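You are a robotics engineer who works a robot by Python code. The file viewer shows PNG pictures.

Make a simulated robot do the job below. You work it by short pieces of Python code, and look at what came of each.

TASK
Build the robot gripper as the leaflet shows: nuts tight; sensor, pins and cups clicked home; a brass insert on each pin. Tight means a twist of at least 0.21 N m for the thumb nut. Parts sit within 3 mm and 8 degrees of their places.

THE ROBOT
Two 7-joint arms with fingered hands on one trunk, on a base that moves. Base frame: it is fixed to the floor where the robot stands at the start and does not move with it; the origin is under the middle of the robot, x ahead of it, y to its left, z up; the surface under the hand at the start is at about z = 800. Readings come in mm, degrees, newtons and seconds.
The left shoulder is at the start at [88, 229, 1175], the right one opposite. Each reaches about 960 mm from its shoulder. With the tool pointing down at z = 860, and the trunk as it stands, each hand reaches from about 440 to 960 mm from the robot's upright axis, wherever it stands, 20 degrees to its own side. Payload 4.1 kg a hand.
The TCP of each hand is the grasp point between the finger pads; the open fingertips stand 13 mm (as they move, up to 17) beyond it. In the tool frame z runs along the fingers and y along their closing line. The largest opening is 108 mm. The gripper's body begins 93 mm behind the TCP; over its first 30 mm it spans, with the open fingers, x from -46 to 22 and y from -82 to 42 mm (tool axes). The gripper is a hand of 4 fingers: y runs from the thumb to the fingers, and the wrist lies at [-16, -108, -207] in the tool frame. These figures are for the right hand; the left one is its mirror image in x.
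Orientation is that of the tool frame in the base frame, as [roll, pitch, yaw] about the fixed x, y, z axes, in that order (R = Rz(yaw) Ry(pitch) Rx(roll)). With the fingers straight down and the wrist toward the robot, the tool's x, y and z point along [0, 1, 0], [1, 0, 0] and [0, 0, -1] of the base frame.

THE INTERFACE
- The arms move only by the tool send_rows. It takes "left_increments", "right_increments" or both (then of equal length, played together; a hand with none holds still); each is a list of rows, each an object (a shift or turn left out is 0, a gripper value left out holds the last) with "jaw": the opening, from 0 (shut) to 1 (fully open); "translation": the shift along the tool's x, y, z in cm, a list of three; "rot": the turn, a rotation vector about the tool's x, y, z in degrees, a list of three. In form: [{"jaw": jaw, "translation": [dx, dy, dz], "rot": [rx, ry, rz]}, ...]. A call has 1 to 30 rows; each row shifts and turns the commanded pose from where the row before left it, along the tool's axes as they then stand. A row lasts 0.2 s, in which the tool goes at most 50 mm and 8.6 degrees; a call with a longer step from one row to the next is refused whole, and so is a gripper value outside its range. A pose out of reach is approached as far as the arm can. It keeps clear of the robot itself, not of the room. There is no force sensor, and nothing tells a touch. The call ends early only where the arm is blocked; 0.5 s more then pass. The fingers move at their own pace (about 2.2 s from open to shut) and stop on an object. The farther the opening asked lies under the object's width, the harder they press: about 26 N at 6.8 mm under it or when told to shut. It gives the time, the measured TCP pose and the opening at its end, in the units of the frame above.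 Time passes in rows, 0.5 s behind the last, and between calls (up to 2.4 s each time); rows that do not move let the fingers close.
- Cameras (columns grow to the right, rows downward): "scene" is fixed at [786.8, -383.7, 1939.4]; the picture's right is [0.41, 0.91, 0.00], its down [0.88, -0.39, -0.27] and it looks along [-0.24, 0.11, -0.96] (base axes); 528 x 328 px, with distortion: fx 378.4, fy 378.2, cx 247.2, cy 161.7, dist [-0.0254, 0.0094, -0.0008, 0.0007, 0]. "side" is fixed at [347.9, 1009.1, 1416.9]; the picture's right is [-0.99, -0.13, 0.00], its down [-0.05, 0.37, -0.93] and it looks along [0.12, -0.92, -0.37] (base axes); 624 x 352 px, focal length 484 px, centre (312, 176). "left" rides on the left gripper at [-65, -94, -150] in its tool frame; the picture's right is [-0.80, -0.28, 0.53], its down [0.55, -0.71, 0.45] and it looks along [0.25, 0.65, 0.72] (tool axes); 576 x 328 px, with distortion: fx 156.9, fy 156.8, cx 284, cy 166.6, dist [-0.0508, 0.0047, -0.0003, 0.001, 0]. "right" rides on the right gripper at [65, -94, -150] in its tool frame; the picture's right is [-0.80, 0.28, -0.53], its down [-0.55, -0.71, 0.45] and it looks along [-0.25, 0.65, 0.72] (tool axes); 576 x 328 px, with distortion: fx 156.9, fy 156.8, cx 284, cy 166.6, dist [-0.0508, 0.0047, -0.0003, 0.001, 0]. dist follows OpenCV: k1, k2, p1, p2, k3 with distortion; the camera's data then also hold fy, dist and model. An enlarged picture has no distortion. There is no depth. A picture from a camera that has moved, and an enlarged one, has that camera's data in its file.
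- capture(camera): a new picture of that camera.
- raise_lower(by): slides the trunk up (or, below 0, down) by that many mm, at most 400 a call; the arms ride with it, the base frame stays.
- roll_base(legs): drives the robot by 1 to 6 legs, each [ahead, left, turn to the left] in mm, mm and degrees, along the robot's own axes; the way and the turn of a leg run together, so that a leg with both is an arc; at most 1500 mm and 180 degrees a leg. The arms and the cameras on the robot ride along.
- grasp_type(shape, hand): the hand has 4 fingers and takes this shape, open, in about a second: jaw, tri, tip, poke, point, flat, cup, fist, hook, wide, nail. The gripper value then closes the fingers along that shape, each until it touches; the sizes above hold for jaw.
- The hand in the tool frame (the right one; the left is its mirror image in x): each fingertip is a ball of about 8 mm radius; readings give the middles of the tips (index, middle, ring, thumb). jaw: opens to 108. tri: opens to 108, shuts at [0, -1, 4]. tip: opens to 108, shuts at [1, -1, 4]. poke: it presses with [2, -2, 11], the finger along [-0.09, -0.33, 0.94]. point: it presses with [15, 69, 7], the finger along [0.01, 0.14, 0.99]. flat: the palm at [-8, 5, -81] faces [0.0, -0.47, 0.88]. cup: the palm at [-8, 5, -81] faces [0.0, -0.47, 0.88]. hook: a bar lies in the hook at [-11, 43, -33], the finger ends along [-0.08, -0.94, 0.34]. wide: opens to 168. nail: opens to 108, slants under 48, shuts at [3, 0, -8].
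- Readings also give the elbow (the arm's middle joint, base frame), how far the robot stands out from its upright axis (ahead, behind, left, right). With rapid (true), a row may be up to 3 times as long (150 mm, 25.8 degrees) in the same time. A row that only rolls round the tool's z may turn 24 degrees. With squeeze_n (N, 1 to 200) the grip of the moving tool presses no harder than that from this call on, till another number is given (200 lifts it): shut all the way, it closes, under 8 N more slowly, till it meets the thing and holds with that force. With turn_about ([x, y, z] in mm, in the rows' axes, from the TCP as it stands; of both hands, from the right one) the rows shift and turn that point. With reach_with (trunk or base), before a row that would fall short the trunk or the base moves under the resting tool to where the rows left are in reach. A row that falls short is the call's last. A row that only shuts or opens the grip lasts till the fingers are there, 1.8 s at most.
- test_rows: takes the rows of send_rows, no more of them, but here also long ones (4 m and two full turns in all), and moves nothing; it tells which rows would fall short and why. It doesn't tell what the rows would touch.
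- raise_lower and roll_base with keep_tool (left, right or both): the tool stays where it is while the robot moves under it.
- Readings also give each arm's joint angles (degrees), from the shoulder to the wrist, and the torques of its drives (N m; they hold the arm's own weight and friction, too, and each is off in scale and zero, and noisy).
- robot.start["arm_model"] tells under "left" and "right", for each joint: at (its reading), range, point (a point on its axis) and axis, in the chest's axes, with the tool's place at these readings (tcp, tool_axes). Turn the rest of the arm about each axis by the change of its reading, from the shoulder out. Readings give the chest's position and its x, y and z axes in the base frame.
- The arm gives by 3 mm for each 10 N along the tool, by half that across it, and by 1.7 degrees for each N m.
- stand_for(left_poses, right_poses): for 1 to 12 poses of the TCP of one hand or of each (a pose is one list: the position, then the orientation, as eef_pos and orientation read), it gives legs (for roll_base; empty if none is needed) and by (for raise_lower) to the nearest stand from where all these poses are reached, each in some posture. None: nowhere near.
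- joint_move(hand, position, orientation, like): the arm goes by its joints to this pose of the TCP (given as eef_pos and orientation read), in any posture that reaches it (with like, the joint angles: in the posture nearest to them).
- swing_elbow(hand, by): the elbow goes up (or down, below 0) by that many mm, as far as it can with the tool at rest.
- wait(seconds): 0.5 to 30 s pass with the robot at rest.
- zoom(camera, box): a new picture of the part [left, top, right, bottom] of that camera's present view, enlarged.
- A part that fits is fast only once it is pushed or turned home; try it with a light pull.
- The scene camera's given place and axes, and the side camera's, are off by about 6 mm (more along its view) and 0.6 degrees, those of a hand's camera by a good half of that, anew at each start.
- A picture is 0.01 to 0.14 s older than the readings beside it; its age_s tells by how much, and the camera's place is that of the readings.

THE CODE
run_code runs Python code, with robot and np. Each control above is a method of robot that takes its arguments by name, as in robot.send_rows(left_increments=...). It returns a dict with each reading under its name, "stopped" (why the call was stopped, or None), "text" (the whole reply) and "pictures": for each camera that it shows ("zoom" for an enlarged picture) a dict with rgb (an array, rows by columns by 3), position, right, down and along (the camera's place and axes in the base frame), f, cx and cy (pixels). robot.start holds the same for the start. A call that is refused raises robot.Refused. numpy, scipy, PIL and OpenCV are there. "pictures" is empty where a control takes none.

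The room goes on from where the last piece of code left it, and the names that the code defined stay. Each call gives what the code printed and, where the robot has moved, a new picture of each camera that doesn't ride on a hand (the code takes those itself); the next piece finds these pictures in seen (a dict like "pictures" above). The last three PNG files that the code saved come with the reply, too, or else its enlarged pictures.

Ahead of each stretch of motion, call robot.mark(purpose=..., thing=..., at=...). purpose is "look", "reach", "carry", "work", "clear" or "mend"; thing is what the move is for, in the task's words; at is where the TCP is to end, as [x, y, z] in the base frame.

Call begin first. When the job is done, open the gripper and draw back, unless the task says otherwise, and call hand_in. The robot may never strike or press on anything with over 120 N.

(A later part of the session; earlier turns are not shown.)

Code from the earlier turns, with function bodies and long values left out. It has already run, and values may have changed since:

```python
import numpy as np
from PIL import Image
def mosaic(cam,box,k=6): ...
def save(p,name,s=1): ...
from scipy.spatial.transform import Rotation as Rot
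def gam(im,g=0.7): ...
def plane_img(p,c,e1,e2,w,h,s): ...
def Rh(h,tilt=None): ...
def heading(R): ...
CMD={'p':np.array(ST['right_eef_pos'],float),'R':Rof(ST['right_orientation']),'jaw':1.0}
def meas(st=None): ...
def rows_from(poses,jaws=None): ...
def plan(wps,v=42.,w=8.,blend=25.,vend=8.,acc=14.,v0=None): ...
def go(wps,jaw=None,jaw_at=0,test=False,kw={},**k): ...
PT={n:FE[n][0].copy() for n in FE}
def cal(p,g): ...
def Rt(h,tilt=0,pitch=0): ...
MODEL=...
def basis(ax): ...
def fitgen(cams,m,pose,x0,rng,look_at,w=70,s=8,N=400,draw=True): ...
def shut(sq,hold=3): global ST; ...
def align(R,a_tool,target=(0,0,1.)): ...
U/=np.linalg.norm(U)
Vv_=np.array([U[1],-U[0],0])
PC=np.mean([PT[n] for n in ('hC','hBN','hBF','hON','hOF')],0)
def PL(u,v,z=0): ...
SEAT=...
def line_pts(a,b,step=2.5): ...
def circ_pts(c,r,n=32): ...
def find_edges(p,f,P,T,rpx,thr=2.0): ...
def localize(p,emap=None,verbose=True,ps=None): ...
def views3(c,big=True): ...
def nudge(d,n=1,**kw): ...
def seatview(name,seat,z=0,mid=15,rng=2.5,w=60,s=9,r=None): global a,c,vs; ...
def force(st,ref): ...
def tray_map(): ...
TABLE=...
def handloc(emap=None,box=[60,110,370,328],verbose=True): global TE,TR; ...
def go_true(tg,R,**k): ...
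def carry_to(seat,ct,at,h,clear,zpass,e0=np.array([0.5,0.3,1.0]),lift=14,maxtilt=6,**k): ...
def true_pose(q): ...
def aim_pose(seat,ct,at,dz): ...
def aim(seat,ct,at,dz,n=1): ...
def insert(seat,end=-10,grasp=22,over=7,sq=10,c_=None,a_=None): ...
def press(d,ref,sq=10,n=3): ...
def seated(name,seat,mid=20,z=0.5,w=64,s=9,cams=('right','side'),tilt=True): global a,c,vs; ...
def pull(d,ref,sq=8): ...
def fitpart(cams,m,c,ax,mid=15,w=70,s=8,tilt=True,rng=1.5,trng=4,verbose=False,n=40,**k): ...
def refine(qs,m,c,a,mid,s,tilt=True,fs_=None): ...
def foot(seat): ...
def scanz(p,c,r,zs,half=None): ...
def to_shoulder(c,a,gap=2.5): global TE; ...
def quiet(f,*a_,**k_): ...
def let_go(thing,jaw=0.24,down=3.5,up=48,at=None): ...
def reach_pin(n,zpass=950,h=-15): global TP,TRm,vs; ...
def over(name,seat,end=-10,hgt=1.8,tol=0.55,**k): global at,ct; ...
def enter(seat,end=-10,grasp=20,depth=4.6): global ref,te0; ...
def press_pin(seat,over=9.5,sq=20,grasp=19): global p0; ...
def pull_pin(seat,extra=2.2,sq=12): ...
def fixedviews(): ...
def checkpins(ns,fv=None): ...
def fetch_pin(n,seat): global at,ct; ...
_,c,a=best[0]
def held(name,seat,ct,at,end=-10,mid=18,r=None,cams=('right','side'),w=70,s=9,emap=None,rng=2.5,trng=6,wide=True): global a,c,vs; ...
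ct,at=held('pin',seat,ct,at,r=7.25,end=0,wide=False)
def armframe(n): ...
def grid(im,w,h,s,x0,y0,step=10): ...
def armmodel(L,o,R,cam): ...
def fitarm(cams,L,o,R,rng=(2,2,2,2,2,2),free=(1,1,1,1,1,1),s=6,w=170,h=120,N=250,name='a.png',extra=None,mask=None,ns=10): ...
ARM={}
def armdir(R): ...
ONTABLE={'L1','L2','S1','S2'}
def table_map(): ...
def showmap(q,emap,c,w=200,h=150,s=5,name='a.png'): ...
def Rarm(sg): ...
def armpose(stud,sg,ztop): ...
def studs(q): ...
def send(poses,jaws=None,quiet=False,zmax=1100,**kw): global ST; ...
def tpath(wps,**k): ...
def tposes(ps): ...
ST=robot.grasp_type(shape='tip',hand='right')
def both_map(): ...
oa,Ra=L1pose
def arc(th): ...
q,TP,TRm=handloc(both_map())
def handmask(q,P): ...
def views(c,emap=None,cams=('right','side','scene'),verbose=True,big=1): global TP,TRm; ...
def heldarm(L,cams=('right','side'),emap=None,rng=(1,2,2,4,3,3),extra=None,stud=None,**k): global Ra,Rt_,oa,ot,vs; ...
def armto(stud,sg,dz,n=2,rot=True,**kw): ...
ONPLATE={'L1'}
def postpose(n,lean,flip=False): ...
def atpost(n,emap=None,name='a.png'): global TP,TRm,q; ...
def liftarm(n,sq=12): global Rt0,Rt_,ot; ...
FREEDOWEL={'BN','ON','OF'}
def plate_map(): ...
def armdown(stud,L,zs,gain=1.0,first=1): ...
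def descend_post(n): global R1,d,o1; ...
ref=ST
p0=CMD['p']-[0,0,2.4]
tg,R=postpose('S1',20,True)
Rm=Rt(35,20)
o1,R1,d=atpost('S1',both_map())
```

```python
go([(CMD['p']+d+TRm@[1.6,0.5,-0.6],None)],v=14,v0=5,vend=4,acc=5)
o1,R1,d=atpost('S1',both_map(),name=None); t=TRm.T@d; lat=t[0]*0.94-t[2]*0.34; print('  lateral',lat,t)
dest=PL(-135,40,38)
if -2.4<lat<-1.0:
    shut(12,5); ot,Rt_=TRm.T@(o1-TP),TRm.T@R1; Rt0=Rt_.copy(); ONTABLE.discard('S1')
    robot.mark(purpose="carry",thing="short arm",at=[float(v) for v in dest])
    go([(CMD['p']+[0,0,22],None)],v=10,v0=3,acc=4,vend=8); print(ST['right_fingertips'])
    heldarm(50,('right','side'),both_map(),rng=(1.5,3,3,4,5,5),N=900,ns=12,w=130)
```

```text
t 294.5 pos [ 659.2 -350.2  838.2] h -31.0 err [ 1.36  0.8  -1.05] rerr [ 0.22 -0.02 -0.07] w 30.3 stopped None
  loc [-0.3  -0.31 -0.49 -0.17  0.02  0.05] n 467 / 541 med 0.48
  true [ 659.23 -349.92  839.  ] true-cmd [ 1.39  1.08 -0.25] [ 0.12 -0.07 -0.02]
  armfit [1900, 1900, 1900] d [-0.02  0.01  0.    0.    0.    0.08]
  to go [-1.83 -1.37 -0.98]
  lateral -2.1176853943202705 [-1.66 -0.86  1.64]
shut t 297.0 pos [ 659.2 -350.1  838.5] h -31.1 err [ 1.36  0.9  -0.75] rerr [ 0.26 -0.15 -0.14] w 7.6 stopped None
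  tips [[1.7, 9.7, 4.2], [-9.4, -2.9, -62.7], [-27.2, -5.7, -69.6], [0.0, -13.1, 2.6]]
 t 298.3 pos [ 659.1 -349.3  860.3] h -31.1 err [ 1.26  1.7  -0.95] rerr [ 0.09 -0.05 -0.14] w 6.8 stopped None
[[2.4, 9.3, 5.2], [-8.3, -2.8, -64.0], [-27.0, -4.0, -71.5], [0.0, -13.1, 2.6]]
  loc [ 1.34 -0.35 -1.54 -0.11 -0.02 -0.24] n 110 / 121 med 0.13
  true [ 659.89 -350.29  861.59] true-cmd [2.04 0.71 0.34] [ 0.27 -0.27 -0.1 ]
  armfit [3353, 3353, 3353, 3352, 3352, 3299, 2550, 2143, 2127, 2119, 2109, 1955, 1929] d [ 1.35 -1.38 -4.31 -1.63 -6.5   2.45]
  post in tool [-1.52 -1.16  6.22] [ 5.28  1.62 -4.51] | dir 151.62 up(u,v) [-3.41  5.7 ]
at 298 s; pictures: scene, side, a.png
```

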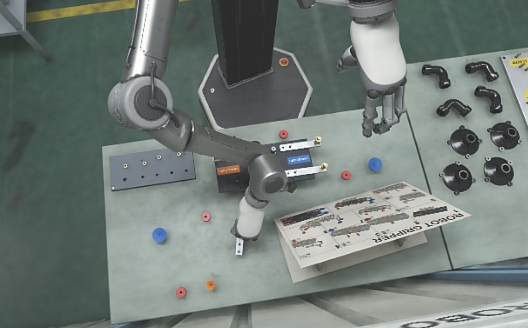

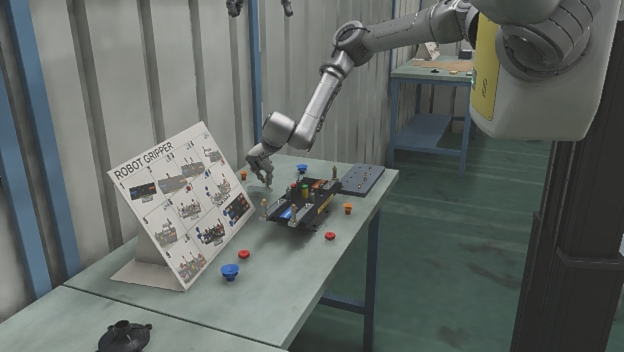

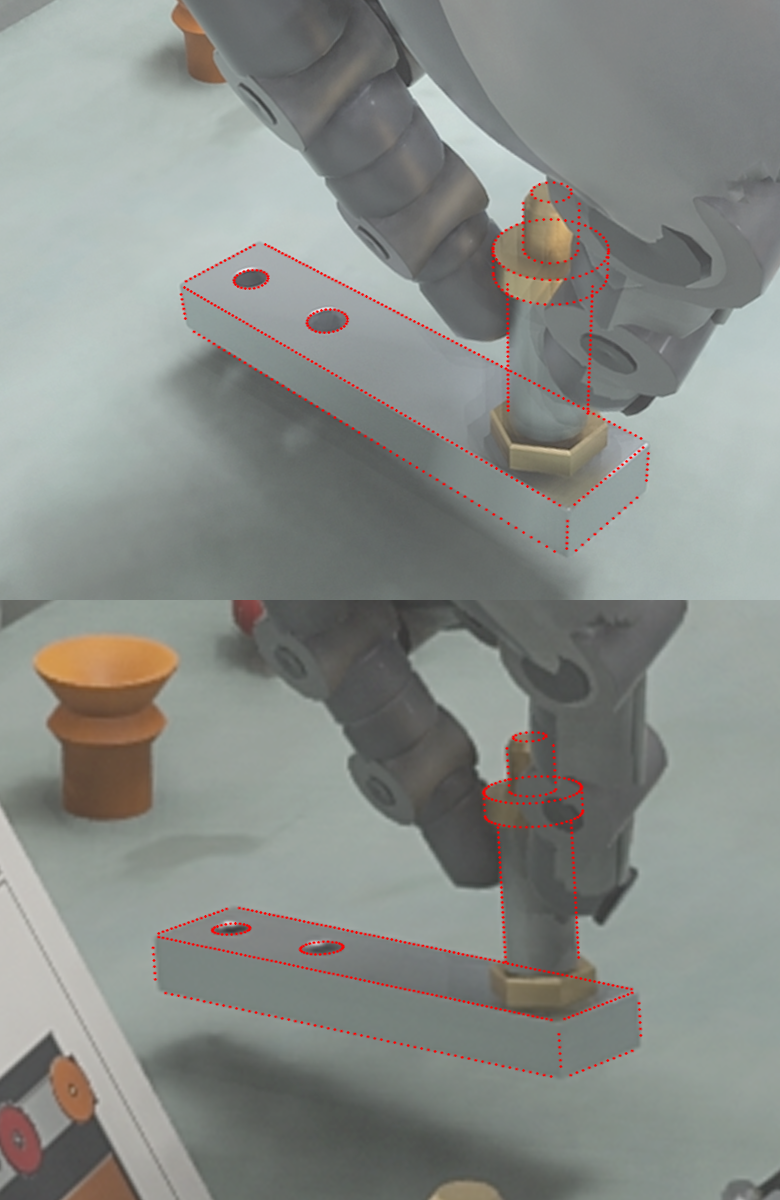

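```python
p,R=armpose('sOF',-1,893.5+10+6); p=p-[-0.3,0.9,-1.3]; p0=CMD['p'].copy()
Rm=Rot.from_euler('z',-70,degrees=True).as_matrix()@R
wp=[(np.r_[p0[:2]+[-14,-2],925],Rot.from_euler('z',-92,degrees=True).as_matrix()@R),(np.r_[p[:2]+[70,-8],962],Rot.from_euler('z',-55,degrees=True).as_matrix()@R),(np.r_[p[:2],960],R),(p,R)]
ps=plan(wp,v=34,w=8.3,v0=8,vend=4,acc=8,blend=[25,25,10])
for pp_,R_ in ps[1::2]:
    e=pp_+R_@(ot+Rt_@[-30,0,-10]); print(pp_.round(),'end u,v,z',round((e-PC)@U),round((e-PC)@Vv_),round(e[2]))
send(ps); print(ST['right_fingertips'],ST['right_joint angles'],ST['right_elbow'])
heldarm(50,('right','side','scene'),extra=studs,stud='sOF',w=130,N=500)
```

```text
[ 653. -352.  883.] end u,v,z -111 239 838
[ 639. -354.  927.] end u,v,z -103 230 887
[ 616. -359.  944.] end u,v,z -93 207 904
[ 594. -364.  959.] end u,v,z -83 179 919
[ 573. -363.  962.] end u,v,z -71 146 922
[ 554. -361.  961.] end u,v,z -61 109 921
[ 534. -359.  960.] end u,v,z -56 70 920
[ 520. -357.  956.] end u,v,z -56 41 916
[ 520. -357.  941.] end u,v,z -56 41 901
 t 302.4 pos [ 518.8 -357.6  940.4] h 72.6 err [-1.09 -0.64 -0.24] rerr [-0.14 -0.37  0.04] w 7.5 stopped None
[[1.4, 9.3, 3.9], [-8.3, -2.8, -64.0], [-27.0, -4.0, -71.5], [-0.2, -12.3, 1.8]] [21.4, 81.9, -59.0, 102.8, -47.3, 16.4, 77.7] [163.1, -610.7, 1281.4]
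  loc [-1.32 -0.58 -0.45  0.    0.05 -0.08] n 599 / 680 med 0.38
  true [ 518.52 -356.59  939.87] true-cmd [-1.37  0.37 -0.77] [-0.07 -0.24 -0.04]
  armfit [6145, 6144, 6143, 6143, 6143, 6143, 6141, 6135, 6133, 6130, 6125] d [ 0.42  1.42  1.06 -0.45  0.02 -2.8 ]
  post in tool [-1.84 -1.43  5.17] [ 6.26  1.9  -1.87] | dir -107.87 up(u,v) [-0.03  0.19]
   sOF du -1.22 dv 1.39 dz 7.62
   dOF du -1.25 dv 2.43 dz 23.43
at 302 s; pictures: scene, side, a.png
```

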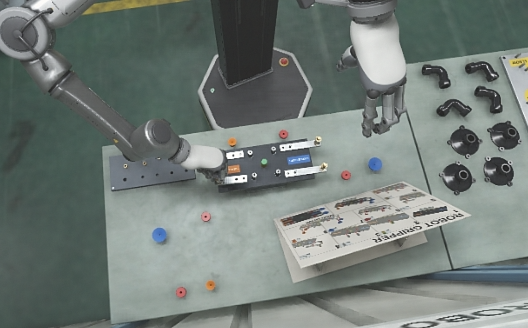

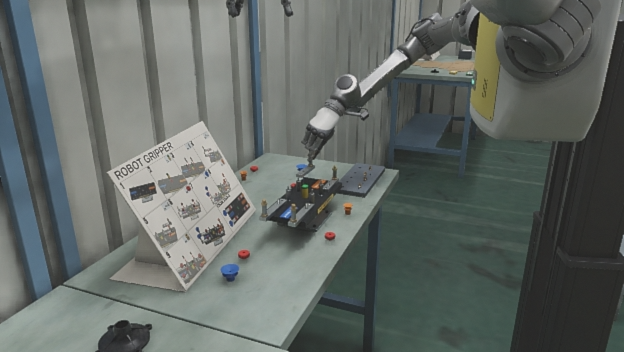

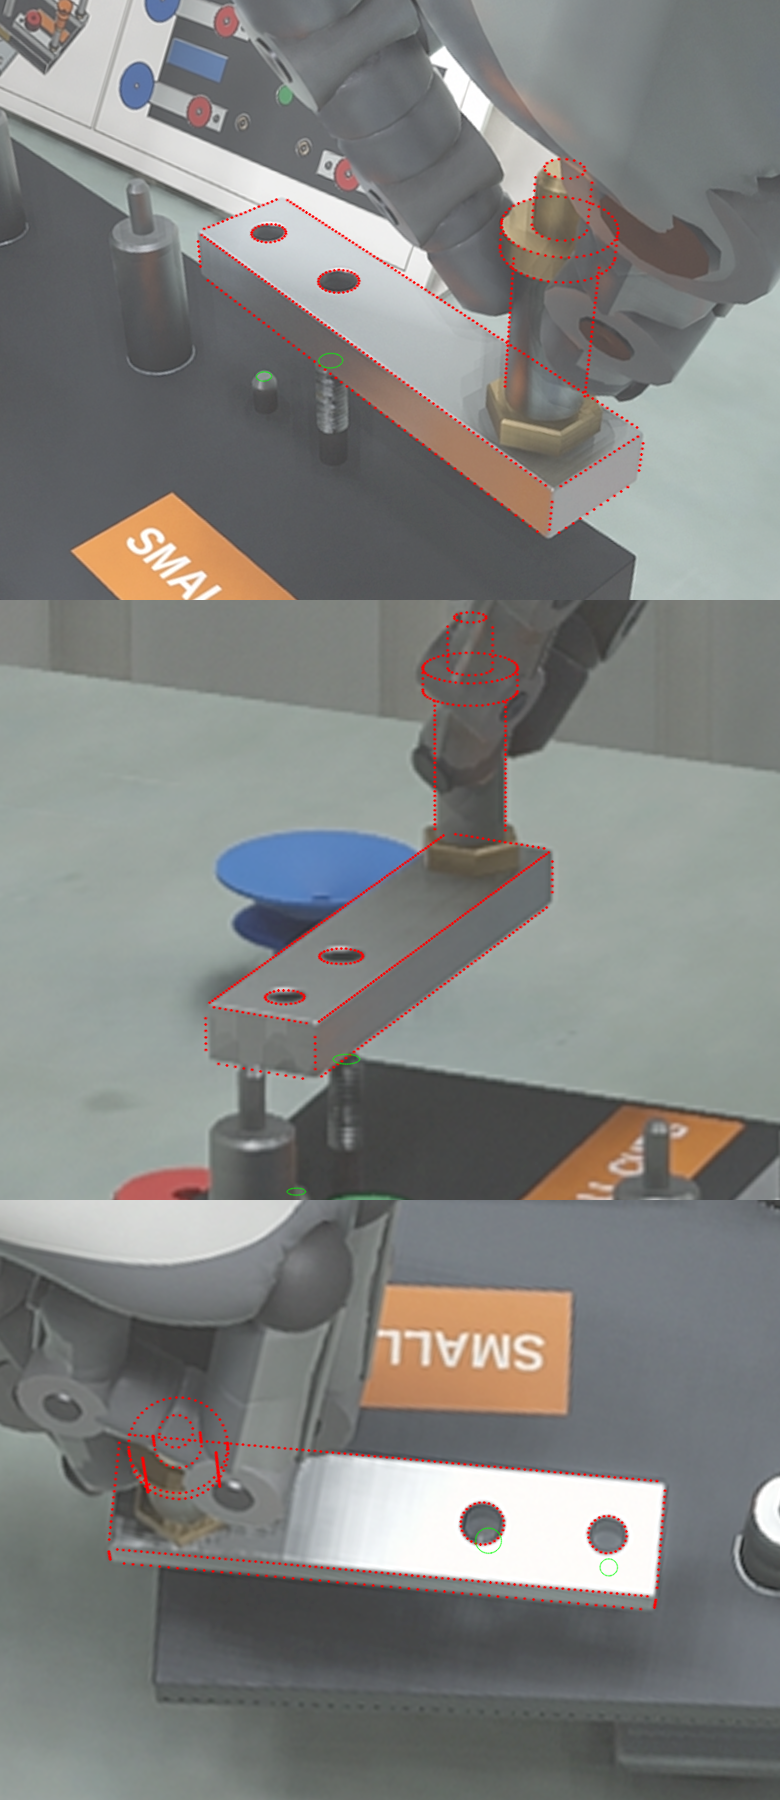

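```python
armto('sOF',-1,2.2)
heldarm(50,('right','side','scene'),extra=studs,stud='sOF',rng=(1,1,1,2,2,2),N=200,ns=4,w=130); ref=ST
save(np.array(Image.open('a.png'))[:1200],'a.png')
```

```text
t 303.3 pos [ 521.6 -355.   933.7] h 75.6 err [ 0.58  1.23 -1.52] rerr [0.11 0.07 0.24] w 7.5 stopped None
  loc [-1.18 -1.98  0.37  0.02 -0.04 -0.03] n 600 / 708 med 0.39
  true [ 520.87 -354.82  934.05] true-cmd [-0.15  1.41 -1.17] [0.12 0.1  0.21]
  armfit [6309, 6309, 6309, 6309, 6308] d [ 0.13  0.11  0.2   0.06  0.09 -0.27]
  post in tool [-1.84 -1.57  5.  ] [ 6.27  1.83 -1.59] | dir -105.05 up(u,v) [-0.18  0.32]
   sOF du 1.29 dv 0.63 dz 2.08
   dOF du 1.29 dv 0.64 dz 17.94
at 303 s; pictures: scene, side, a.png
```

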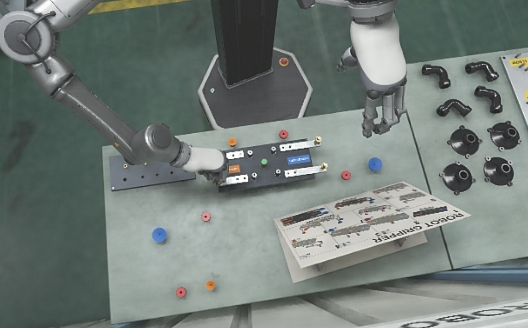

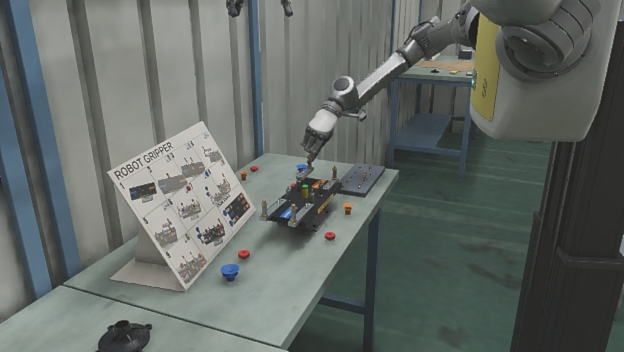

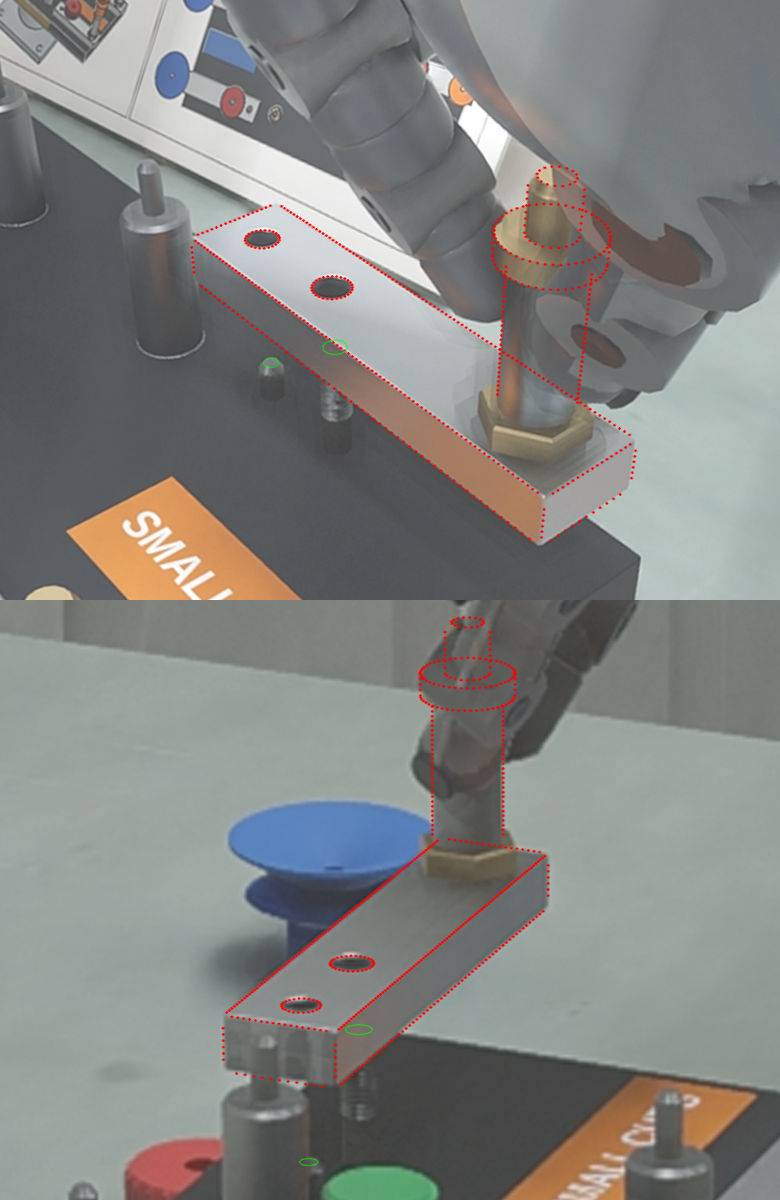

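```python
armdown('sOF',50,(0.4,1,3,6),gain=0.85)
if oa[2]<900.6 and abs(Ra[:,2]@U)<0.03 and abs(armdir(Ra)+105)<2.5:
    armdown('sOF',50,[(oa[2]-879.6)*f for f in (.1,.3,.5,.67,.82,.93,1)],gain=0.7)
```

```text
loc [-1.11 -0.96  0.03 -0.01 -0.06 -0.01] n 580 / 681 med 0.41
  true [ 520.38 -355.96  928.37] true-cmd [ 0.16  1.19 -0.85] [0.05 0.07 0.18]
  armfit [6357, 6356, 6356, 6356] d [-0.02 -0.03  0.07  0.02  0.02  0.  ]
  post in tool [-1.83 -1.55  4.94] [ 6.24  1.81 -1.59] | dir -105.08 up(u,v) [-0.16  0.25]
   sOF du 0.06 dv 0.49 dz -3.57
   dOF du 0.06 dv 0.50 dz 12.29
  F [ 0.2   0.06 -0.29] z 899.9289632869018
  loc [-0.76 -1.46 -1.31 -0.04  0.05 -0.01] n 535 / 644 med 0.44
  true [ 519.52 -356.06  908.47] true-cmd [-0.36  1.03 -0.42] [0.04 0.06 0.15]
  armfit [6021, 6020, 6020, 6020] d [ 0.1  -0.03 -0.05 -0.03 -0.24 -0.07]
  post in tool [-1.8  -1.56  4.82] [ 6.5   1.84 -1.61] | dir -105.17 up(u,v) [0.1  0.28]
   sOF du -0.45 dv -0.31 dz -23.59
   dOF du -0.45 dv -0.26 dz -7.83
  F [ 0.95  0.56 -2.23] z 879.9052774270065
at 307 s; pictures: scene, side, a.png
```

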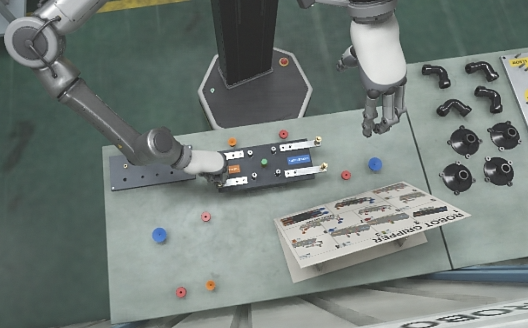

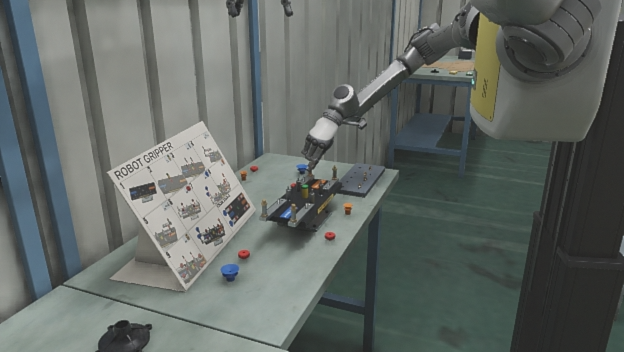

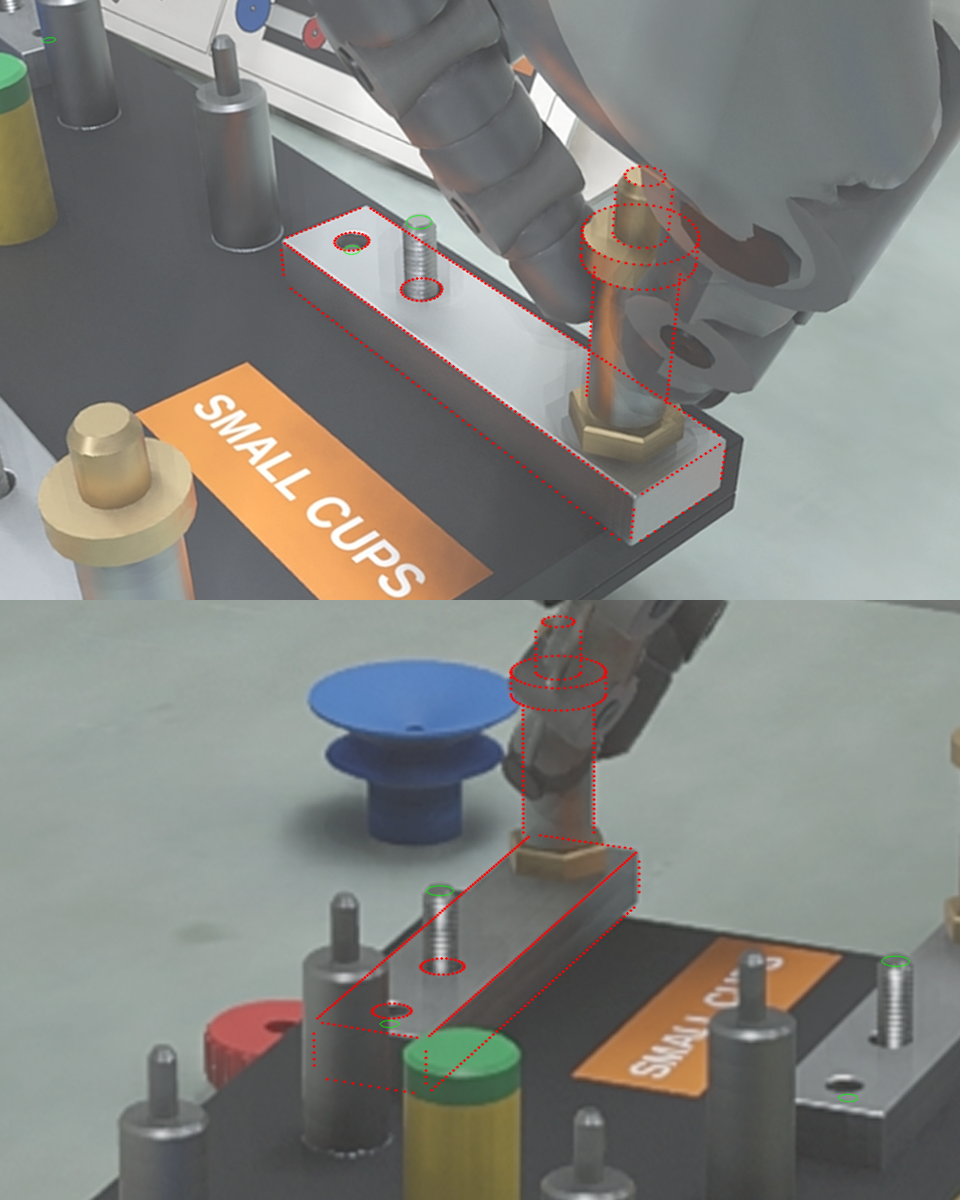

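```python
ARM['S1']=(np.r_[oa[:2],880.0],Ra.copy()); ONPLATE.add('S1'); FREEDOWEL.discard('OF')
sd=cal(mosaic('side',[225,235,345,265]),'side')
ims=[]
for n in ('n1','n2'):
    pc=PT[n]; d=pc-sd['position']; d[2]=0; d/=np.linalg.norm(d); e1=np.cross(d,[0,0,1.])
    ims.append(grid(gam(plane_img(sd,np.r_[pc[:2],808],e1,[0,0,-1.],44,44,16),0.7),44,44,16,0,8,5))
save(np.hstack(ims),'a.png')
p0=CMD['p']
for s_ in ('sBF','sBN','sON','sOF'):
    c_=np.r_[SEAT[s_][:2],900]
    print(s_); pre=[(p0+[0,0,60],CMD['R']),(c_+[0,0,70],Rh(75)),(c_,Rh(75))]
    for hs in (range(90,300,15),range(60,-130,-15)):
        hs=list(hs); r=robot.test_rows(right_increments=rows_from(pre+[(c_,Rh(h)) for h in hs]))['text'].split('\n')[0]
        import re; m=re.search(r'row (\d+)',r); print('   ',hs[int(m.group(1))-4] if m else 'all ok to %d'%hs[-1],r[r.find('('):][:110] if m else '')
```

```text
sBF
    all ok to 285 
    -105 (row 15: joint 6, 7 at its end (1 is at the shoulder); short by 1.0 mm and 11.0 degrees; another posture of th
sBN
    all ok to 285 
    -90 (row 14: joint 6, 7 at its end (1 is at the shoulder); short by 1.0 mm and 15.0 degrees; another posture of th
sON
    all ok to 285 
    -105 (row 15: the arm would meet the robot's body; short by 0.0 mm and 10.0 degrees; another posture of the arm rea
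sOF
    all ok to 285 
    -120 (row 16: joint 6, 7 at its end (1 is at the shoulder); short by 2.0 mm and 16.0 degrees; another posture of th
at 307 s; pictures: scene, side, a.png
```

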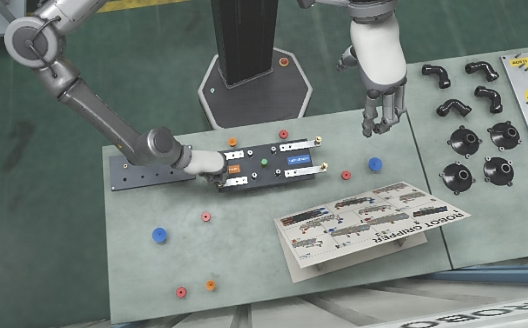

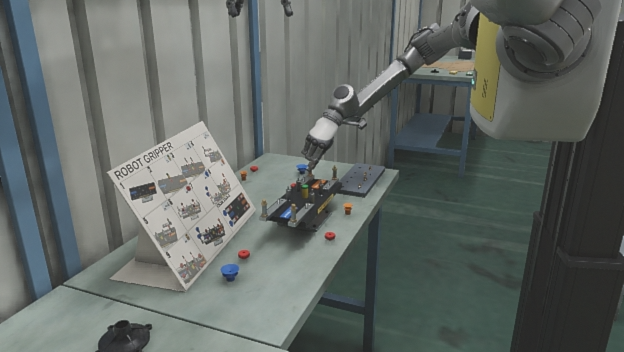

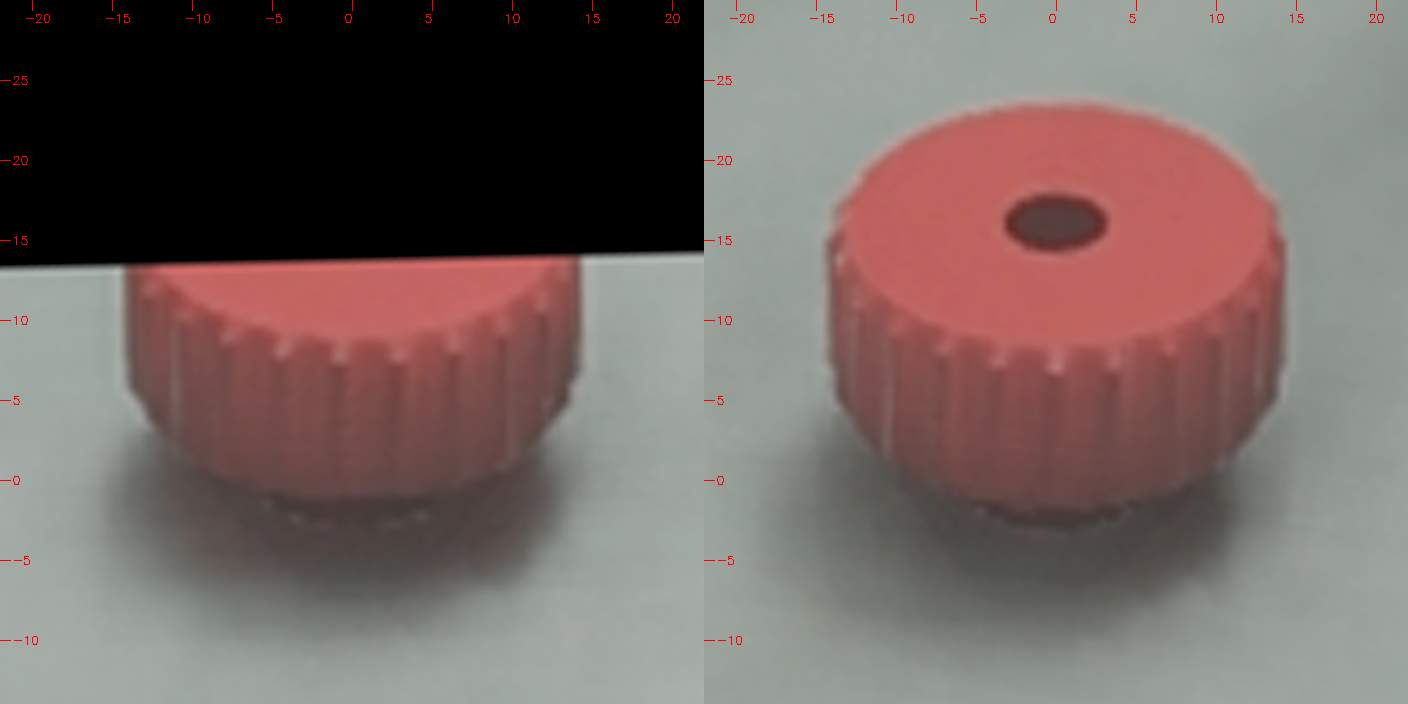

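```python
MODEL['nut']=dict(seg=[(6.8,14.15,14.8,14.15),(0.3,6,3,6)],circ=[(16,3.2),(16,3.2),(16,13.5,'b'),(6.1,13.7,'f')])
NOFF=np.array([0.3,-1.0,3.9])
p0=CMD['p'].copy()
robot.mark(purpose="clear",thing="short arm",at=[float(v) for v in p0+[0,0,45]])
send([(p0,CMD['R'])]*3,[0.36,None,None],quiet=True)
R=Rh(85); tg=np.r_[PT['n3'][:2],811.0]-R@NOFF
robot.mark(purpose="reach",thing="thumb nut",at=[float(v) for v in tg])
go([(p0+[0,0,46],None),(np.r_[tg[:2],935],R),(tg+[0,0,32],R)],v=36,v0=7,vend=6,acc=10,blend=[14,35])
print(ST['right_fingertips'],ST['right_joint angles'],ST['right_elbow'])
def atpart(model,base,grasp,off,emap=None,name='a.png',w=60,s=10,mid=None):
    global q,TP,TRm,cb
    q,TP,TRm=handloc(emap or both_map())
    x,cb,_,qs=fitgen([q],MODEL[model],lambda x:(base+[x[0],x[1],0],np.array([0,0,1.])),[0,0],[1.5,1.5],base+[0,0,grasp if mid is None else mid],w=w,s=s,N=60)
    d=cb+[0,0,grasp]-(TP+TRm@off); print('  part shift',x,'to go',d,'in tool',TRm.T@d)
    if name: save(qs[0]['rgb'],name)
    return d
d=atpart('nut',np.r_[PT['n3'][:2],800.05],11,NOFF)
```

```text
t 311.0 pos [ 583.8 -431.9  845.4] h 84.9 err [ 0.65  0.67 -1.5 ] rerr [ 0.11  0.09 -0.1 ] w 40.0 stopped None
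[[0.1, 27.1, 4.2], [-9.7, -4.7, -51.4], [-27.1, -7.6, -59.9], [-2.3, -27.2, 3.0]] [40.8, 60.3, -71.0, 50.9, -44.3, 62.6, 67.5] [286.2, -533.6, 1204.1]
  loc [-1.05 -1.42 -0.56 -0.12 -0.05 -0.08] n 92 / 109 med 0.31
  true [ 583.05 -431.69  845.33] true-cmd [-0.1   0.88 -1.57] [ 0.36  0.01 -0.05]
  part shift [-0.05  0.13] to go [  0.05  -0.77 -30.37] in tool [-0.14 -0.95 30.37]
at 311 s; pictures: scene, side, a.png
```

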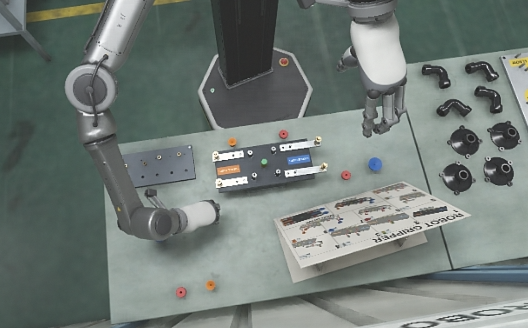

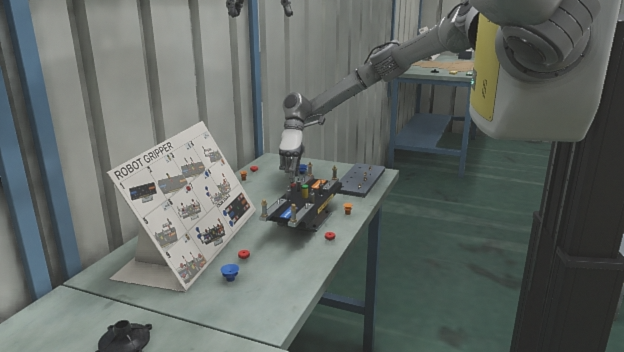

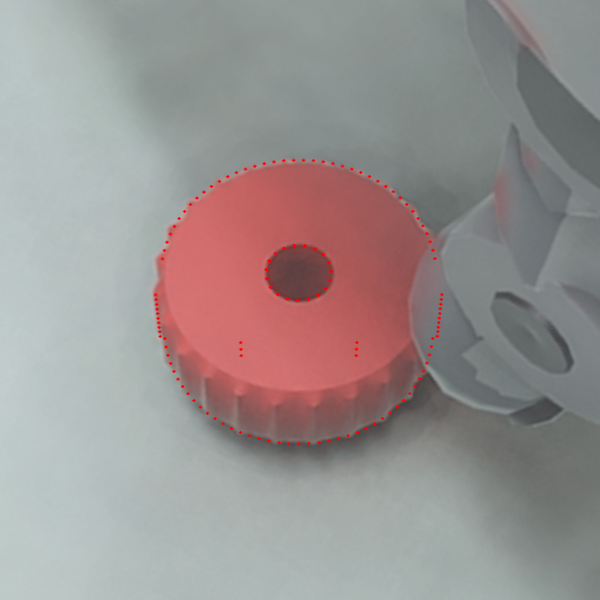

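```python
MODEL['nut']=dict(seg=[(6.8,14.15,14.8,14.15)],circ=[(16,3.2),(16,3.2),(16,13.3),(6.1,13.7,'f')])
NOFF=np.array([0.0,-0.8,3.9])
go([(CMD['p']+d+TRm@[0.3,-0.2,0]-[0,0,0.4],None)],v=14,v0=5,vend=4,acc=5)
d=atpart('nut',np.r_[PT['n3'][:2],800.05],11,NOFF)
```

```text
t 312.4 pos [ 585.2 -432.   814.6] h 84.9 err [ 2.32  1.51 -1.53] rerr [ 0.1  -0.01 -0.1 ] w 40.0 stopped None
  loc [-1.22 -0.88 -0.52 -0.1   0.17 -0.06] n 51 / 51 med 0.54
  true [ 583.83 -433.01  814.66] true-cmd [ 0.95  0.5  -1.46] [0.23 0.17 0.04]
  part shift [-0.03  0.13] to go [-1.03  0.39  0.29] in tool [ 1.06  0.3  -0.29]
at 312 s; pictures: scene, side, a.png
```

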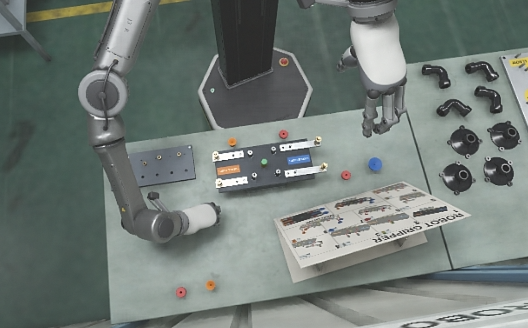

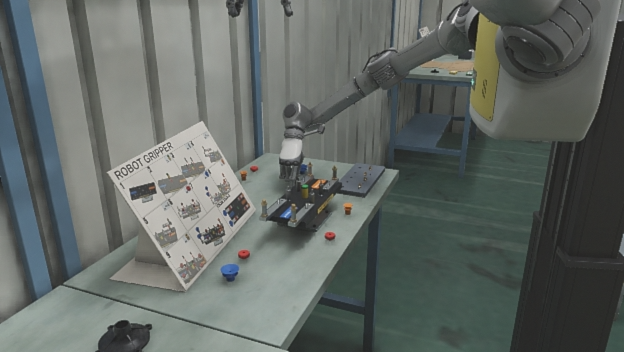

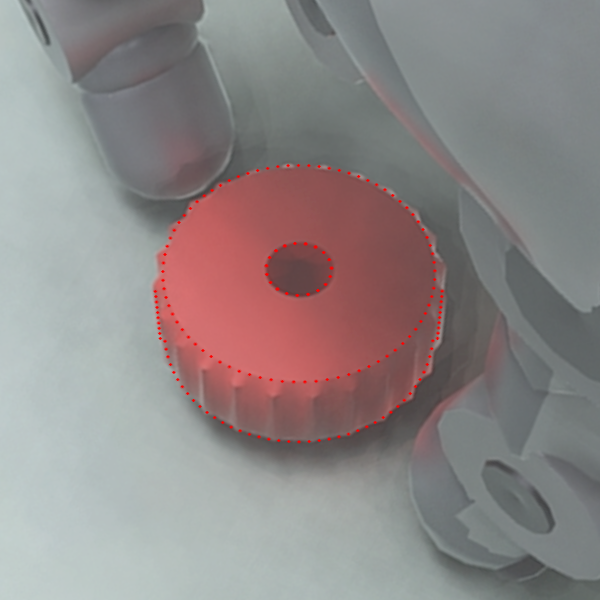

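```python
def pick(model,thing,d,sq,dest,grasp,lift=20,hold=4,**k):
    global ct,at
    d=np.array([d[0],d[1],0]); ct=TRm.T@(cb-TP-d); at=TRm.T@np.array([0,0,1.])
    if np.linalg.norm(d)>0.6: nudge(d,quiet=True)
    shut(sq,hold)
    robot.mark(purpose="carry",thing=thing,at=[float(v) for v in dest])
    go([(CMD['p']+[0,0,lift],None)],v=10,v0=3,acc=4,vend=8); print(ST['right_fingertips'])
    ct,at=held(model,meas()[0],ct,at,end=0,mid=grasp,emap=both_map(),**{**dict(cams=('right',),w=60,s=10),**k})
nb=TABLE.pop('n3')
pick('nut','thumb nut',d,10,np.r_[SEAT['sBF'][:2],895],11)
```

```text
shut t 315.3 pos [ 584.7 -432.   814.7] h 84.9 err [ 2.85  1.12 -1.43] rerr [ 0.1  -0.01 -0.1 ] w 22.7 stopped None
  tips [[0.1, 17.0, 5.0], [-9.2, -3.2, -62.7], [-26.6, -5.2, -71.4], [-0.4, -19.9, 3.4]]
 t 316.6 pos [ 584.2 -432.2  834.8] h 84.9 err [ 2.35  0.92 -1.33] rerr [ 0.1  -0.01 -0.1 ] w 22.7 stopped None
[[0.1, 17.0, 5.0], [-9.2, -3.2, -62.7], [-26.5, -3.9, -71.3], [-0.4, -19.9, 3.4]]
  loc [-1.04 -1.5   0.48 -0.15  0.1   0.02] n 23 / 31 med 0.25
  true [ 582.46 -432.54  835.  ] true-cmd [ 0.6   0.58 -1.13] [ 0.18  0.04 -0.04]
  end off [ -1.22  -0.87 -15.42] tilt [-0.17 -0.43] in tool [-0.58 -0.52 15.61] [ 0. -0. -1.] scores [598, 598, 598, 598, 598]
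at 317 s; pictures: scene, side, a.png
```

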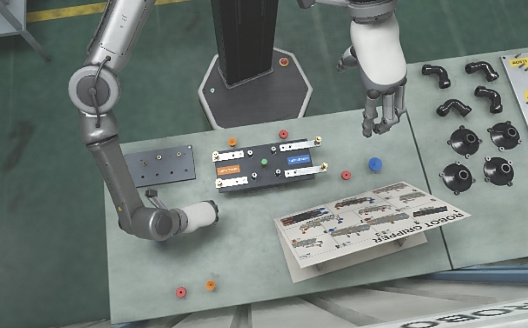

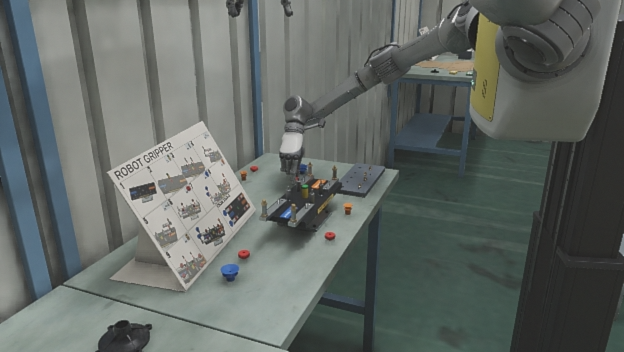

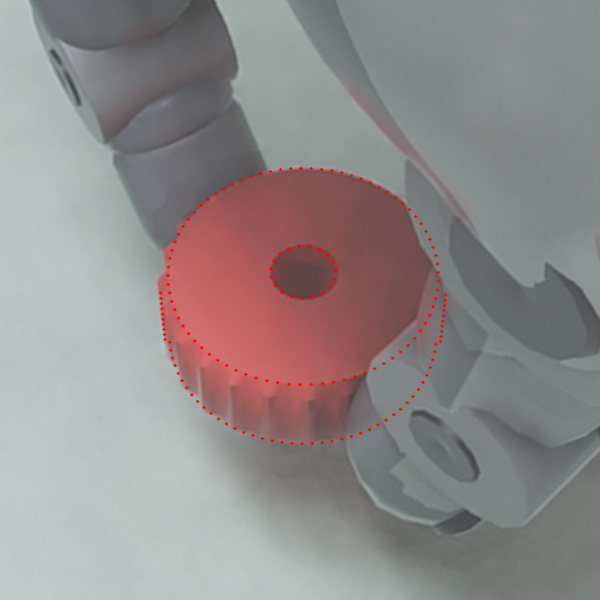

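```python
def carry(seat,h,clear,zpass,e0=np.array([0.,0.8,-1.0]),via=[],**k):
    R=align(Rh(h),at); hov=seat+[0,0,clear]-R@ct-e0; p0=CMD['p'].copy(); h0=heading(CMD['R']); dd=hov-p0; dd[2]=0; dd/=np.linalg.norm(dd)
    Ri=lambda f:Rot.from_rotvec(Rot.from_matrix(R@CMD['R'].T).as_rotvec()*f).as_matrix()@CMD['R']
    wp=[(np.r_[(p0+dd*10)[:2],zpass],Ri(0.2))]+via+[(np.r_[hov[:2],zpass],R),(hov,R)]
    k={**dict(v=42,w=8.4,v0=9,vend=5,acc=10,blend=[50]+[40]*len(via)+[min(25,zpass-hov[2]-8)]),**k}
    ps=plan(wp,**k); send(ps); print('  tips',ST['right_fingertips'][0],ST['right_fingertips'][3],'q',ST['right_joint angles'],'elbow',ST['right_elbow'])
stud='sBF'; top=np.r_[SEAT[stud][:2],893.5]
carry(top,165,4,955)
ct,at=held('nut',top,ct,at,end=0,mid=9,r=2.2,w=64,s=9,wide=False)
```

```text
t 320.1 pos [ 578.8 -147.3  911.7] h 165.0 err [-0.49 -0.91 -2.41] rerr [-0.15 -0.1   0.  ] w 22.7 stopped None
  tips [0.1, 17.0, 5.0] [-0.4, -19.9, 3.4] q [66.2, 33.3, -83.7, 53.6, -67.4, 91.9, 43.4] elbow [436.3, -353.6, 1231.1]
  loc [-0.77 -1.15  0.7   0.   -0.07  0.01] n 543 / 743 med 0.51
  true [ 577.48 -147.21  912.35] true-cmd [-1.81 -0.82 -1.76] [-0.07 -0.01  0.02]
  end off [-0.78 -2.16  4.73] tilt [-1.03 -0.55] in tool [-0.34 -1.65 14.12] [ 0.02  0.01 -1.  ] scores [1262]
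at 320 s; pictures: scene, side, a.png
```

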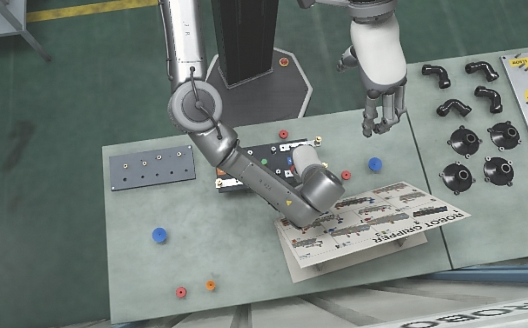

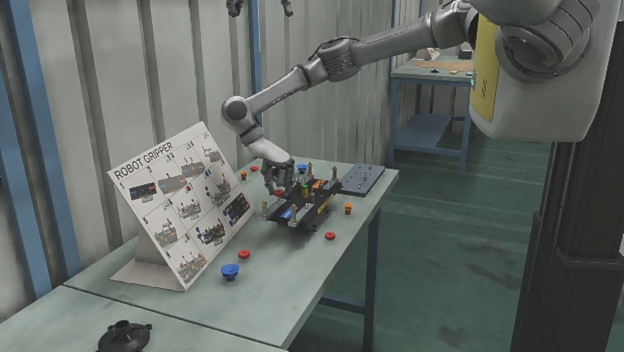

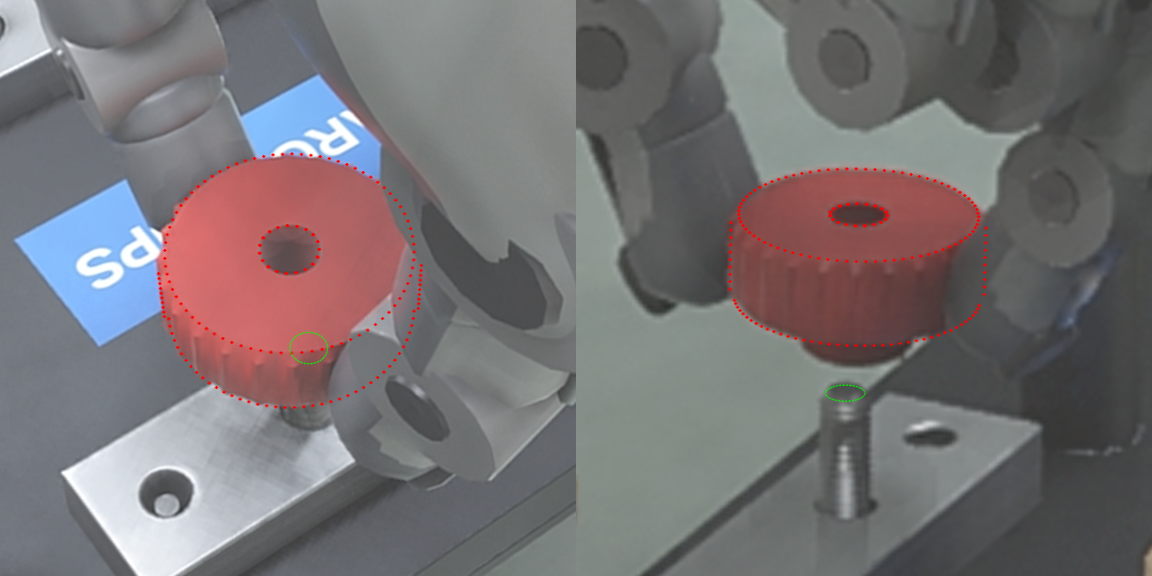

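```python
e=c-top; nudge([-e[0],-e[1],-2.5],n=2)
ct,at=held('nut',top,ct,at,end=0,mid=9,r=2.2,w=64,s=9,wide=False)
```

```text
t 321.0 pos [ 579.7 -144.7  910.8] h 165.0 err [-0.37 -0.47 -0.81] rerr [-0.15 -0.1   0.  ] w 22.7 stopped None
  loc [ 0.67 -1.55  0.18 -0.08 -0.04 -0.03] n 527 / 754 med 0.53
  true [ 579.28 -144.89  909.92] true-cmd [-0.79 -0.66 -1.69] [-0.09 -0.1  -0.05]
  end off [1.06 0.12 2.31] tilt [-1.08 -0.39] in tool [-0.31 -1.68 14.12] [ 0.02  0.01 -1.  ] scores [1286]
at 321 s; pictures: scene, side, a.png
```

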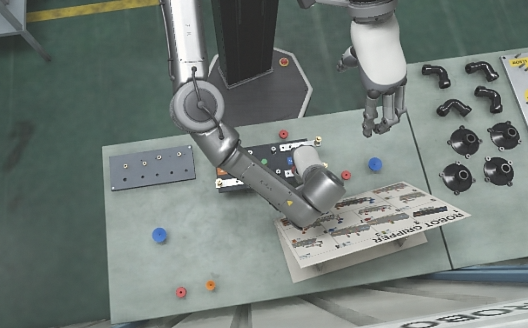

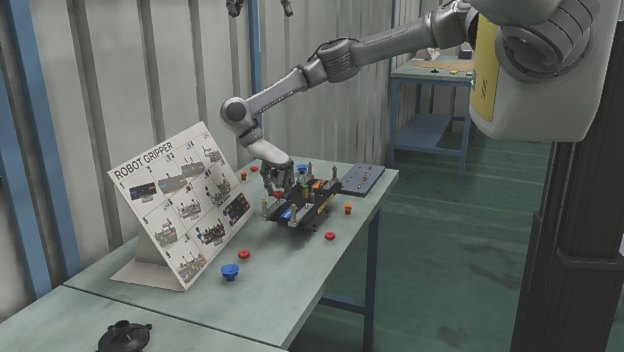

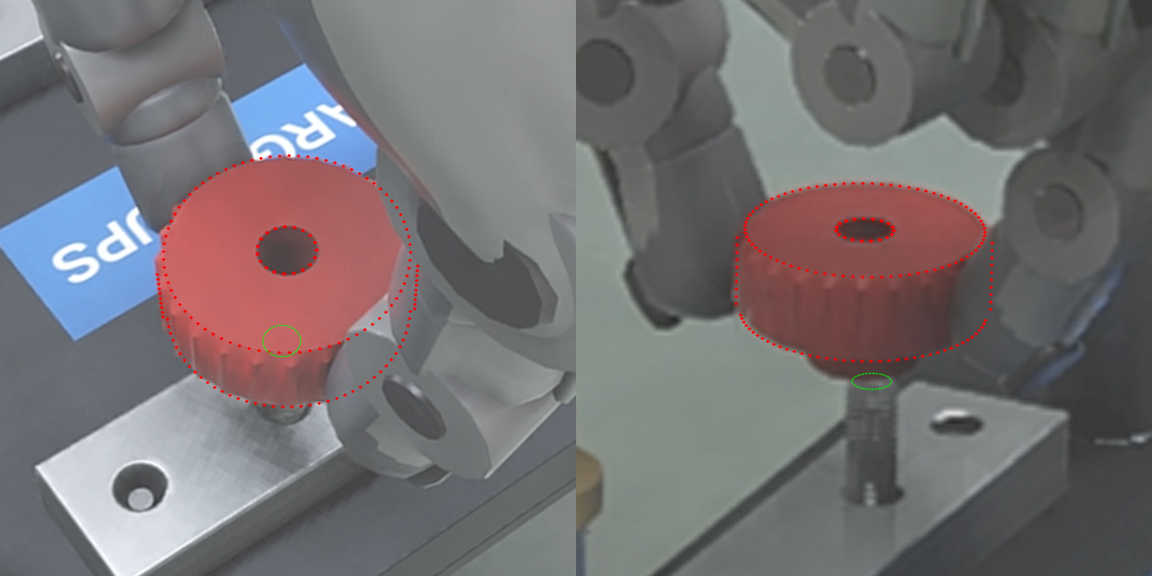

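```python
robot.mark(purpose="work",thing="thumb nut",at=[float(v) for v in np.r_[top[:2],895]])
ref=ST; p0=CMD['p']+[-0.6,-0.1,0]
send([(p0-[0,0,z],CMD['R']) for z in (0.6,2,4,6.5)]); print(force(ST,ref))
ct,at=held('nut',top,ct,at,end=0,mid=9,r=2.2,w=64,s=9,wide=False)
```

```text
t 322.3 pos [ 579.  -145.5  904.4] h 165.0 err [-0.47 -1.17 -0.71] rerr [-0.15 -0.1   0.  ] w 22.7 stopped None
[-0.04  0.23  0.  ]
  loc [-0.52 -1.49  0.85 -0.02 -0.07  0.01] n 493 / 697 med 0.52
  true [ 578.91 -144.81  904.6 ] true-cmd [-0.56 -0.48 -0.51] [-0.03 -0.07 -0.01]
  end off [ 0.63  0.22 -3.02] tilt [-0.93 -0.25] in tool [-0.3  -1.63 14.13] [ 0.01  0.01 -1.  ] scores [1269]
at 322 s; pictures: scene, side, a.png
```

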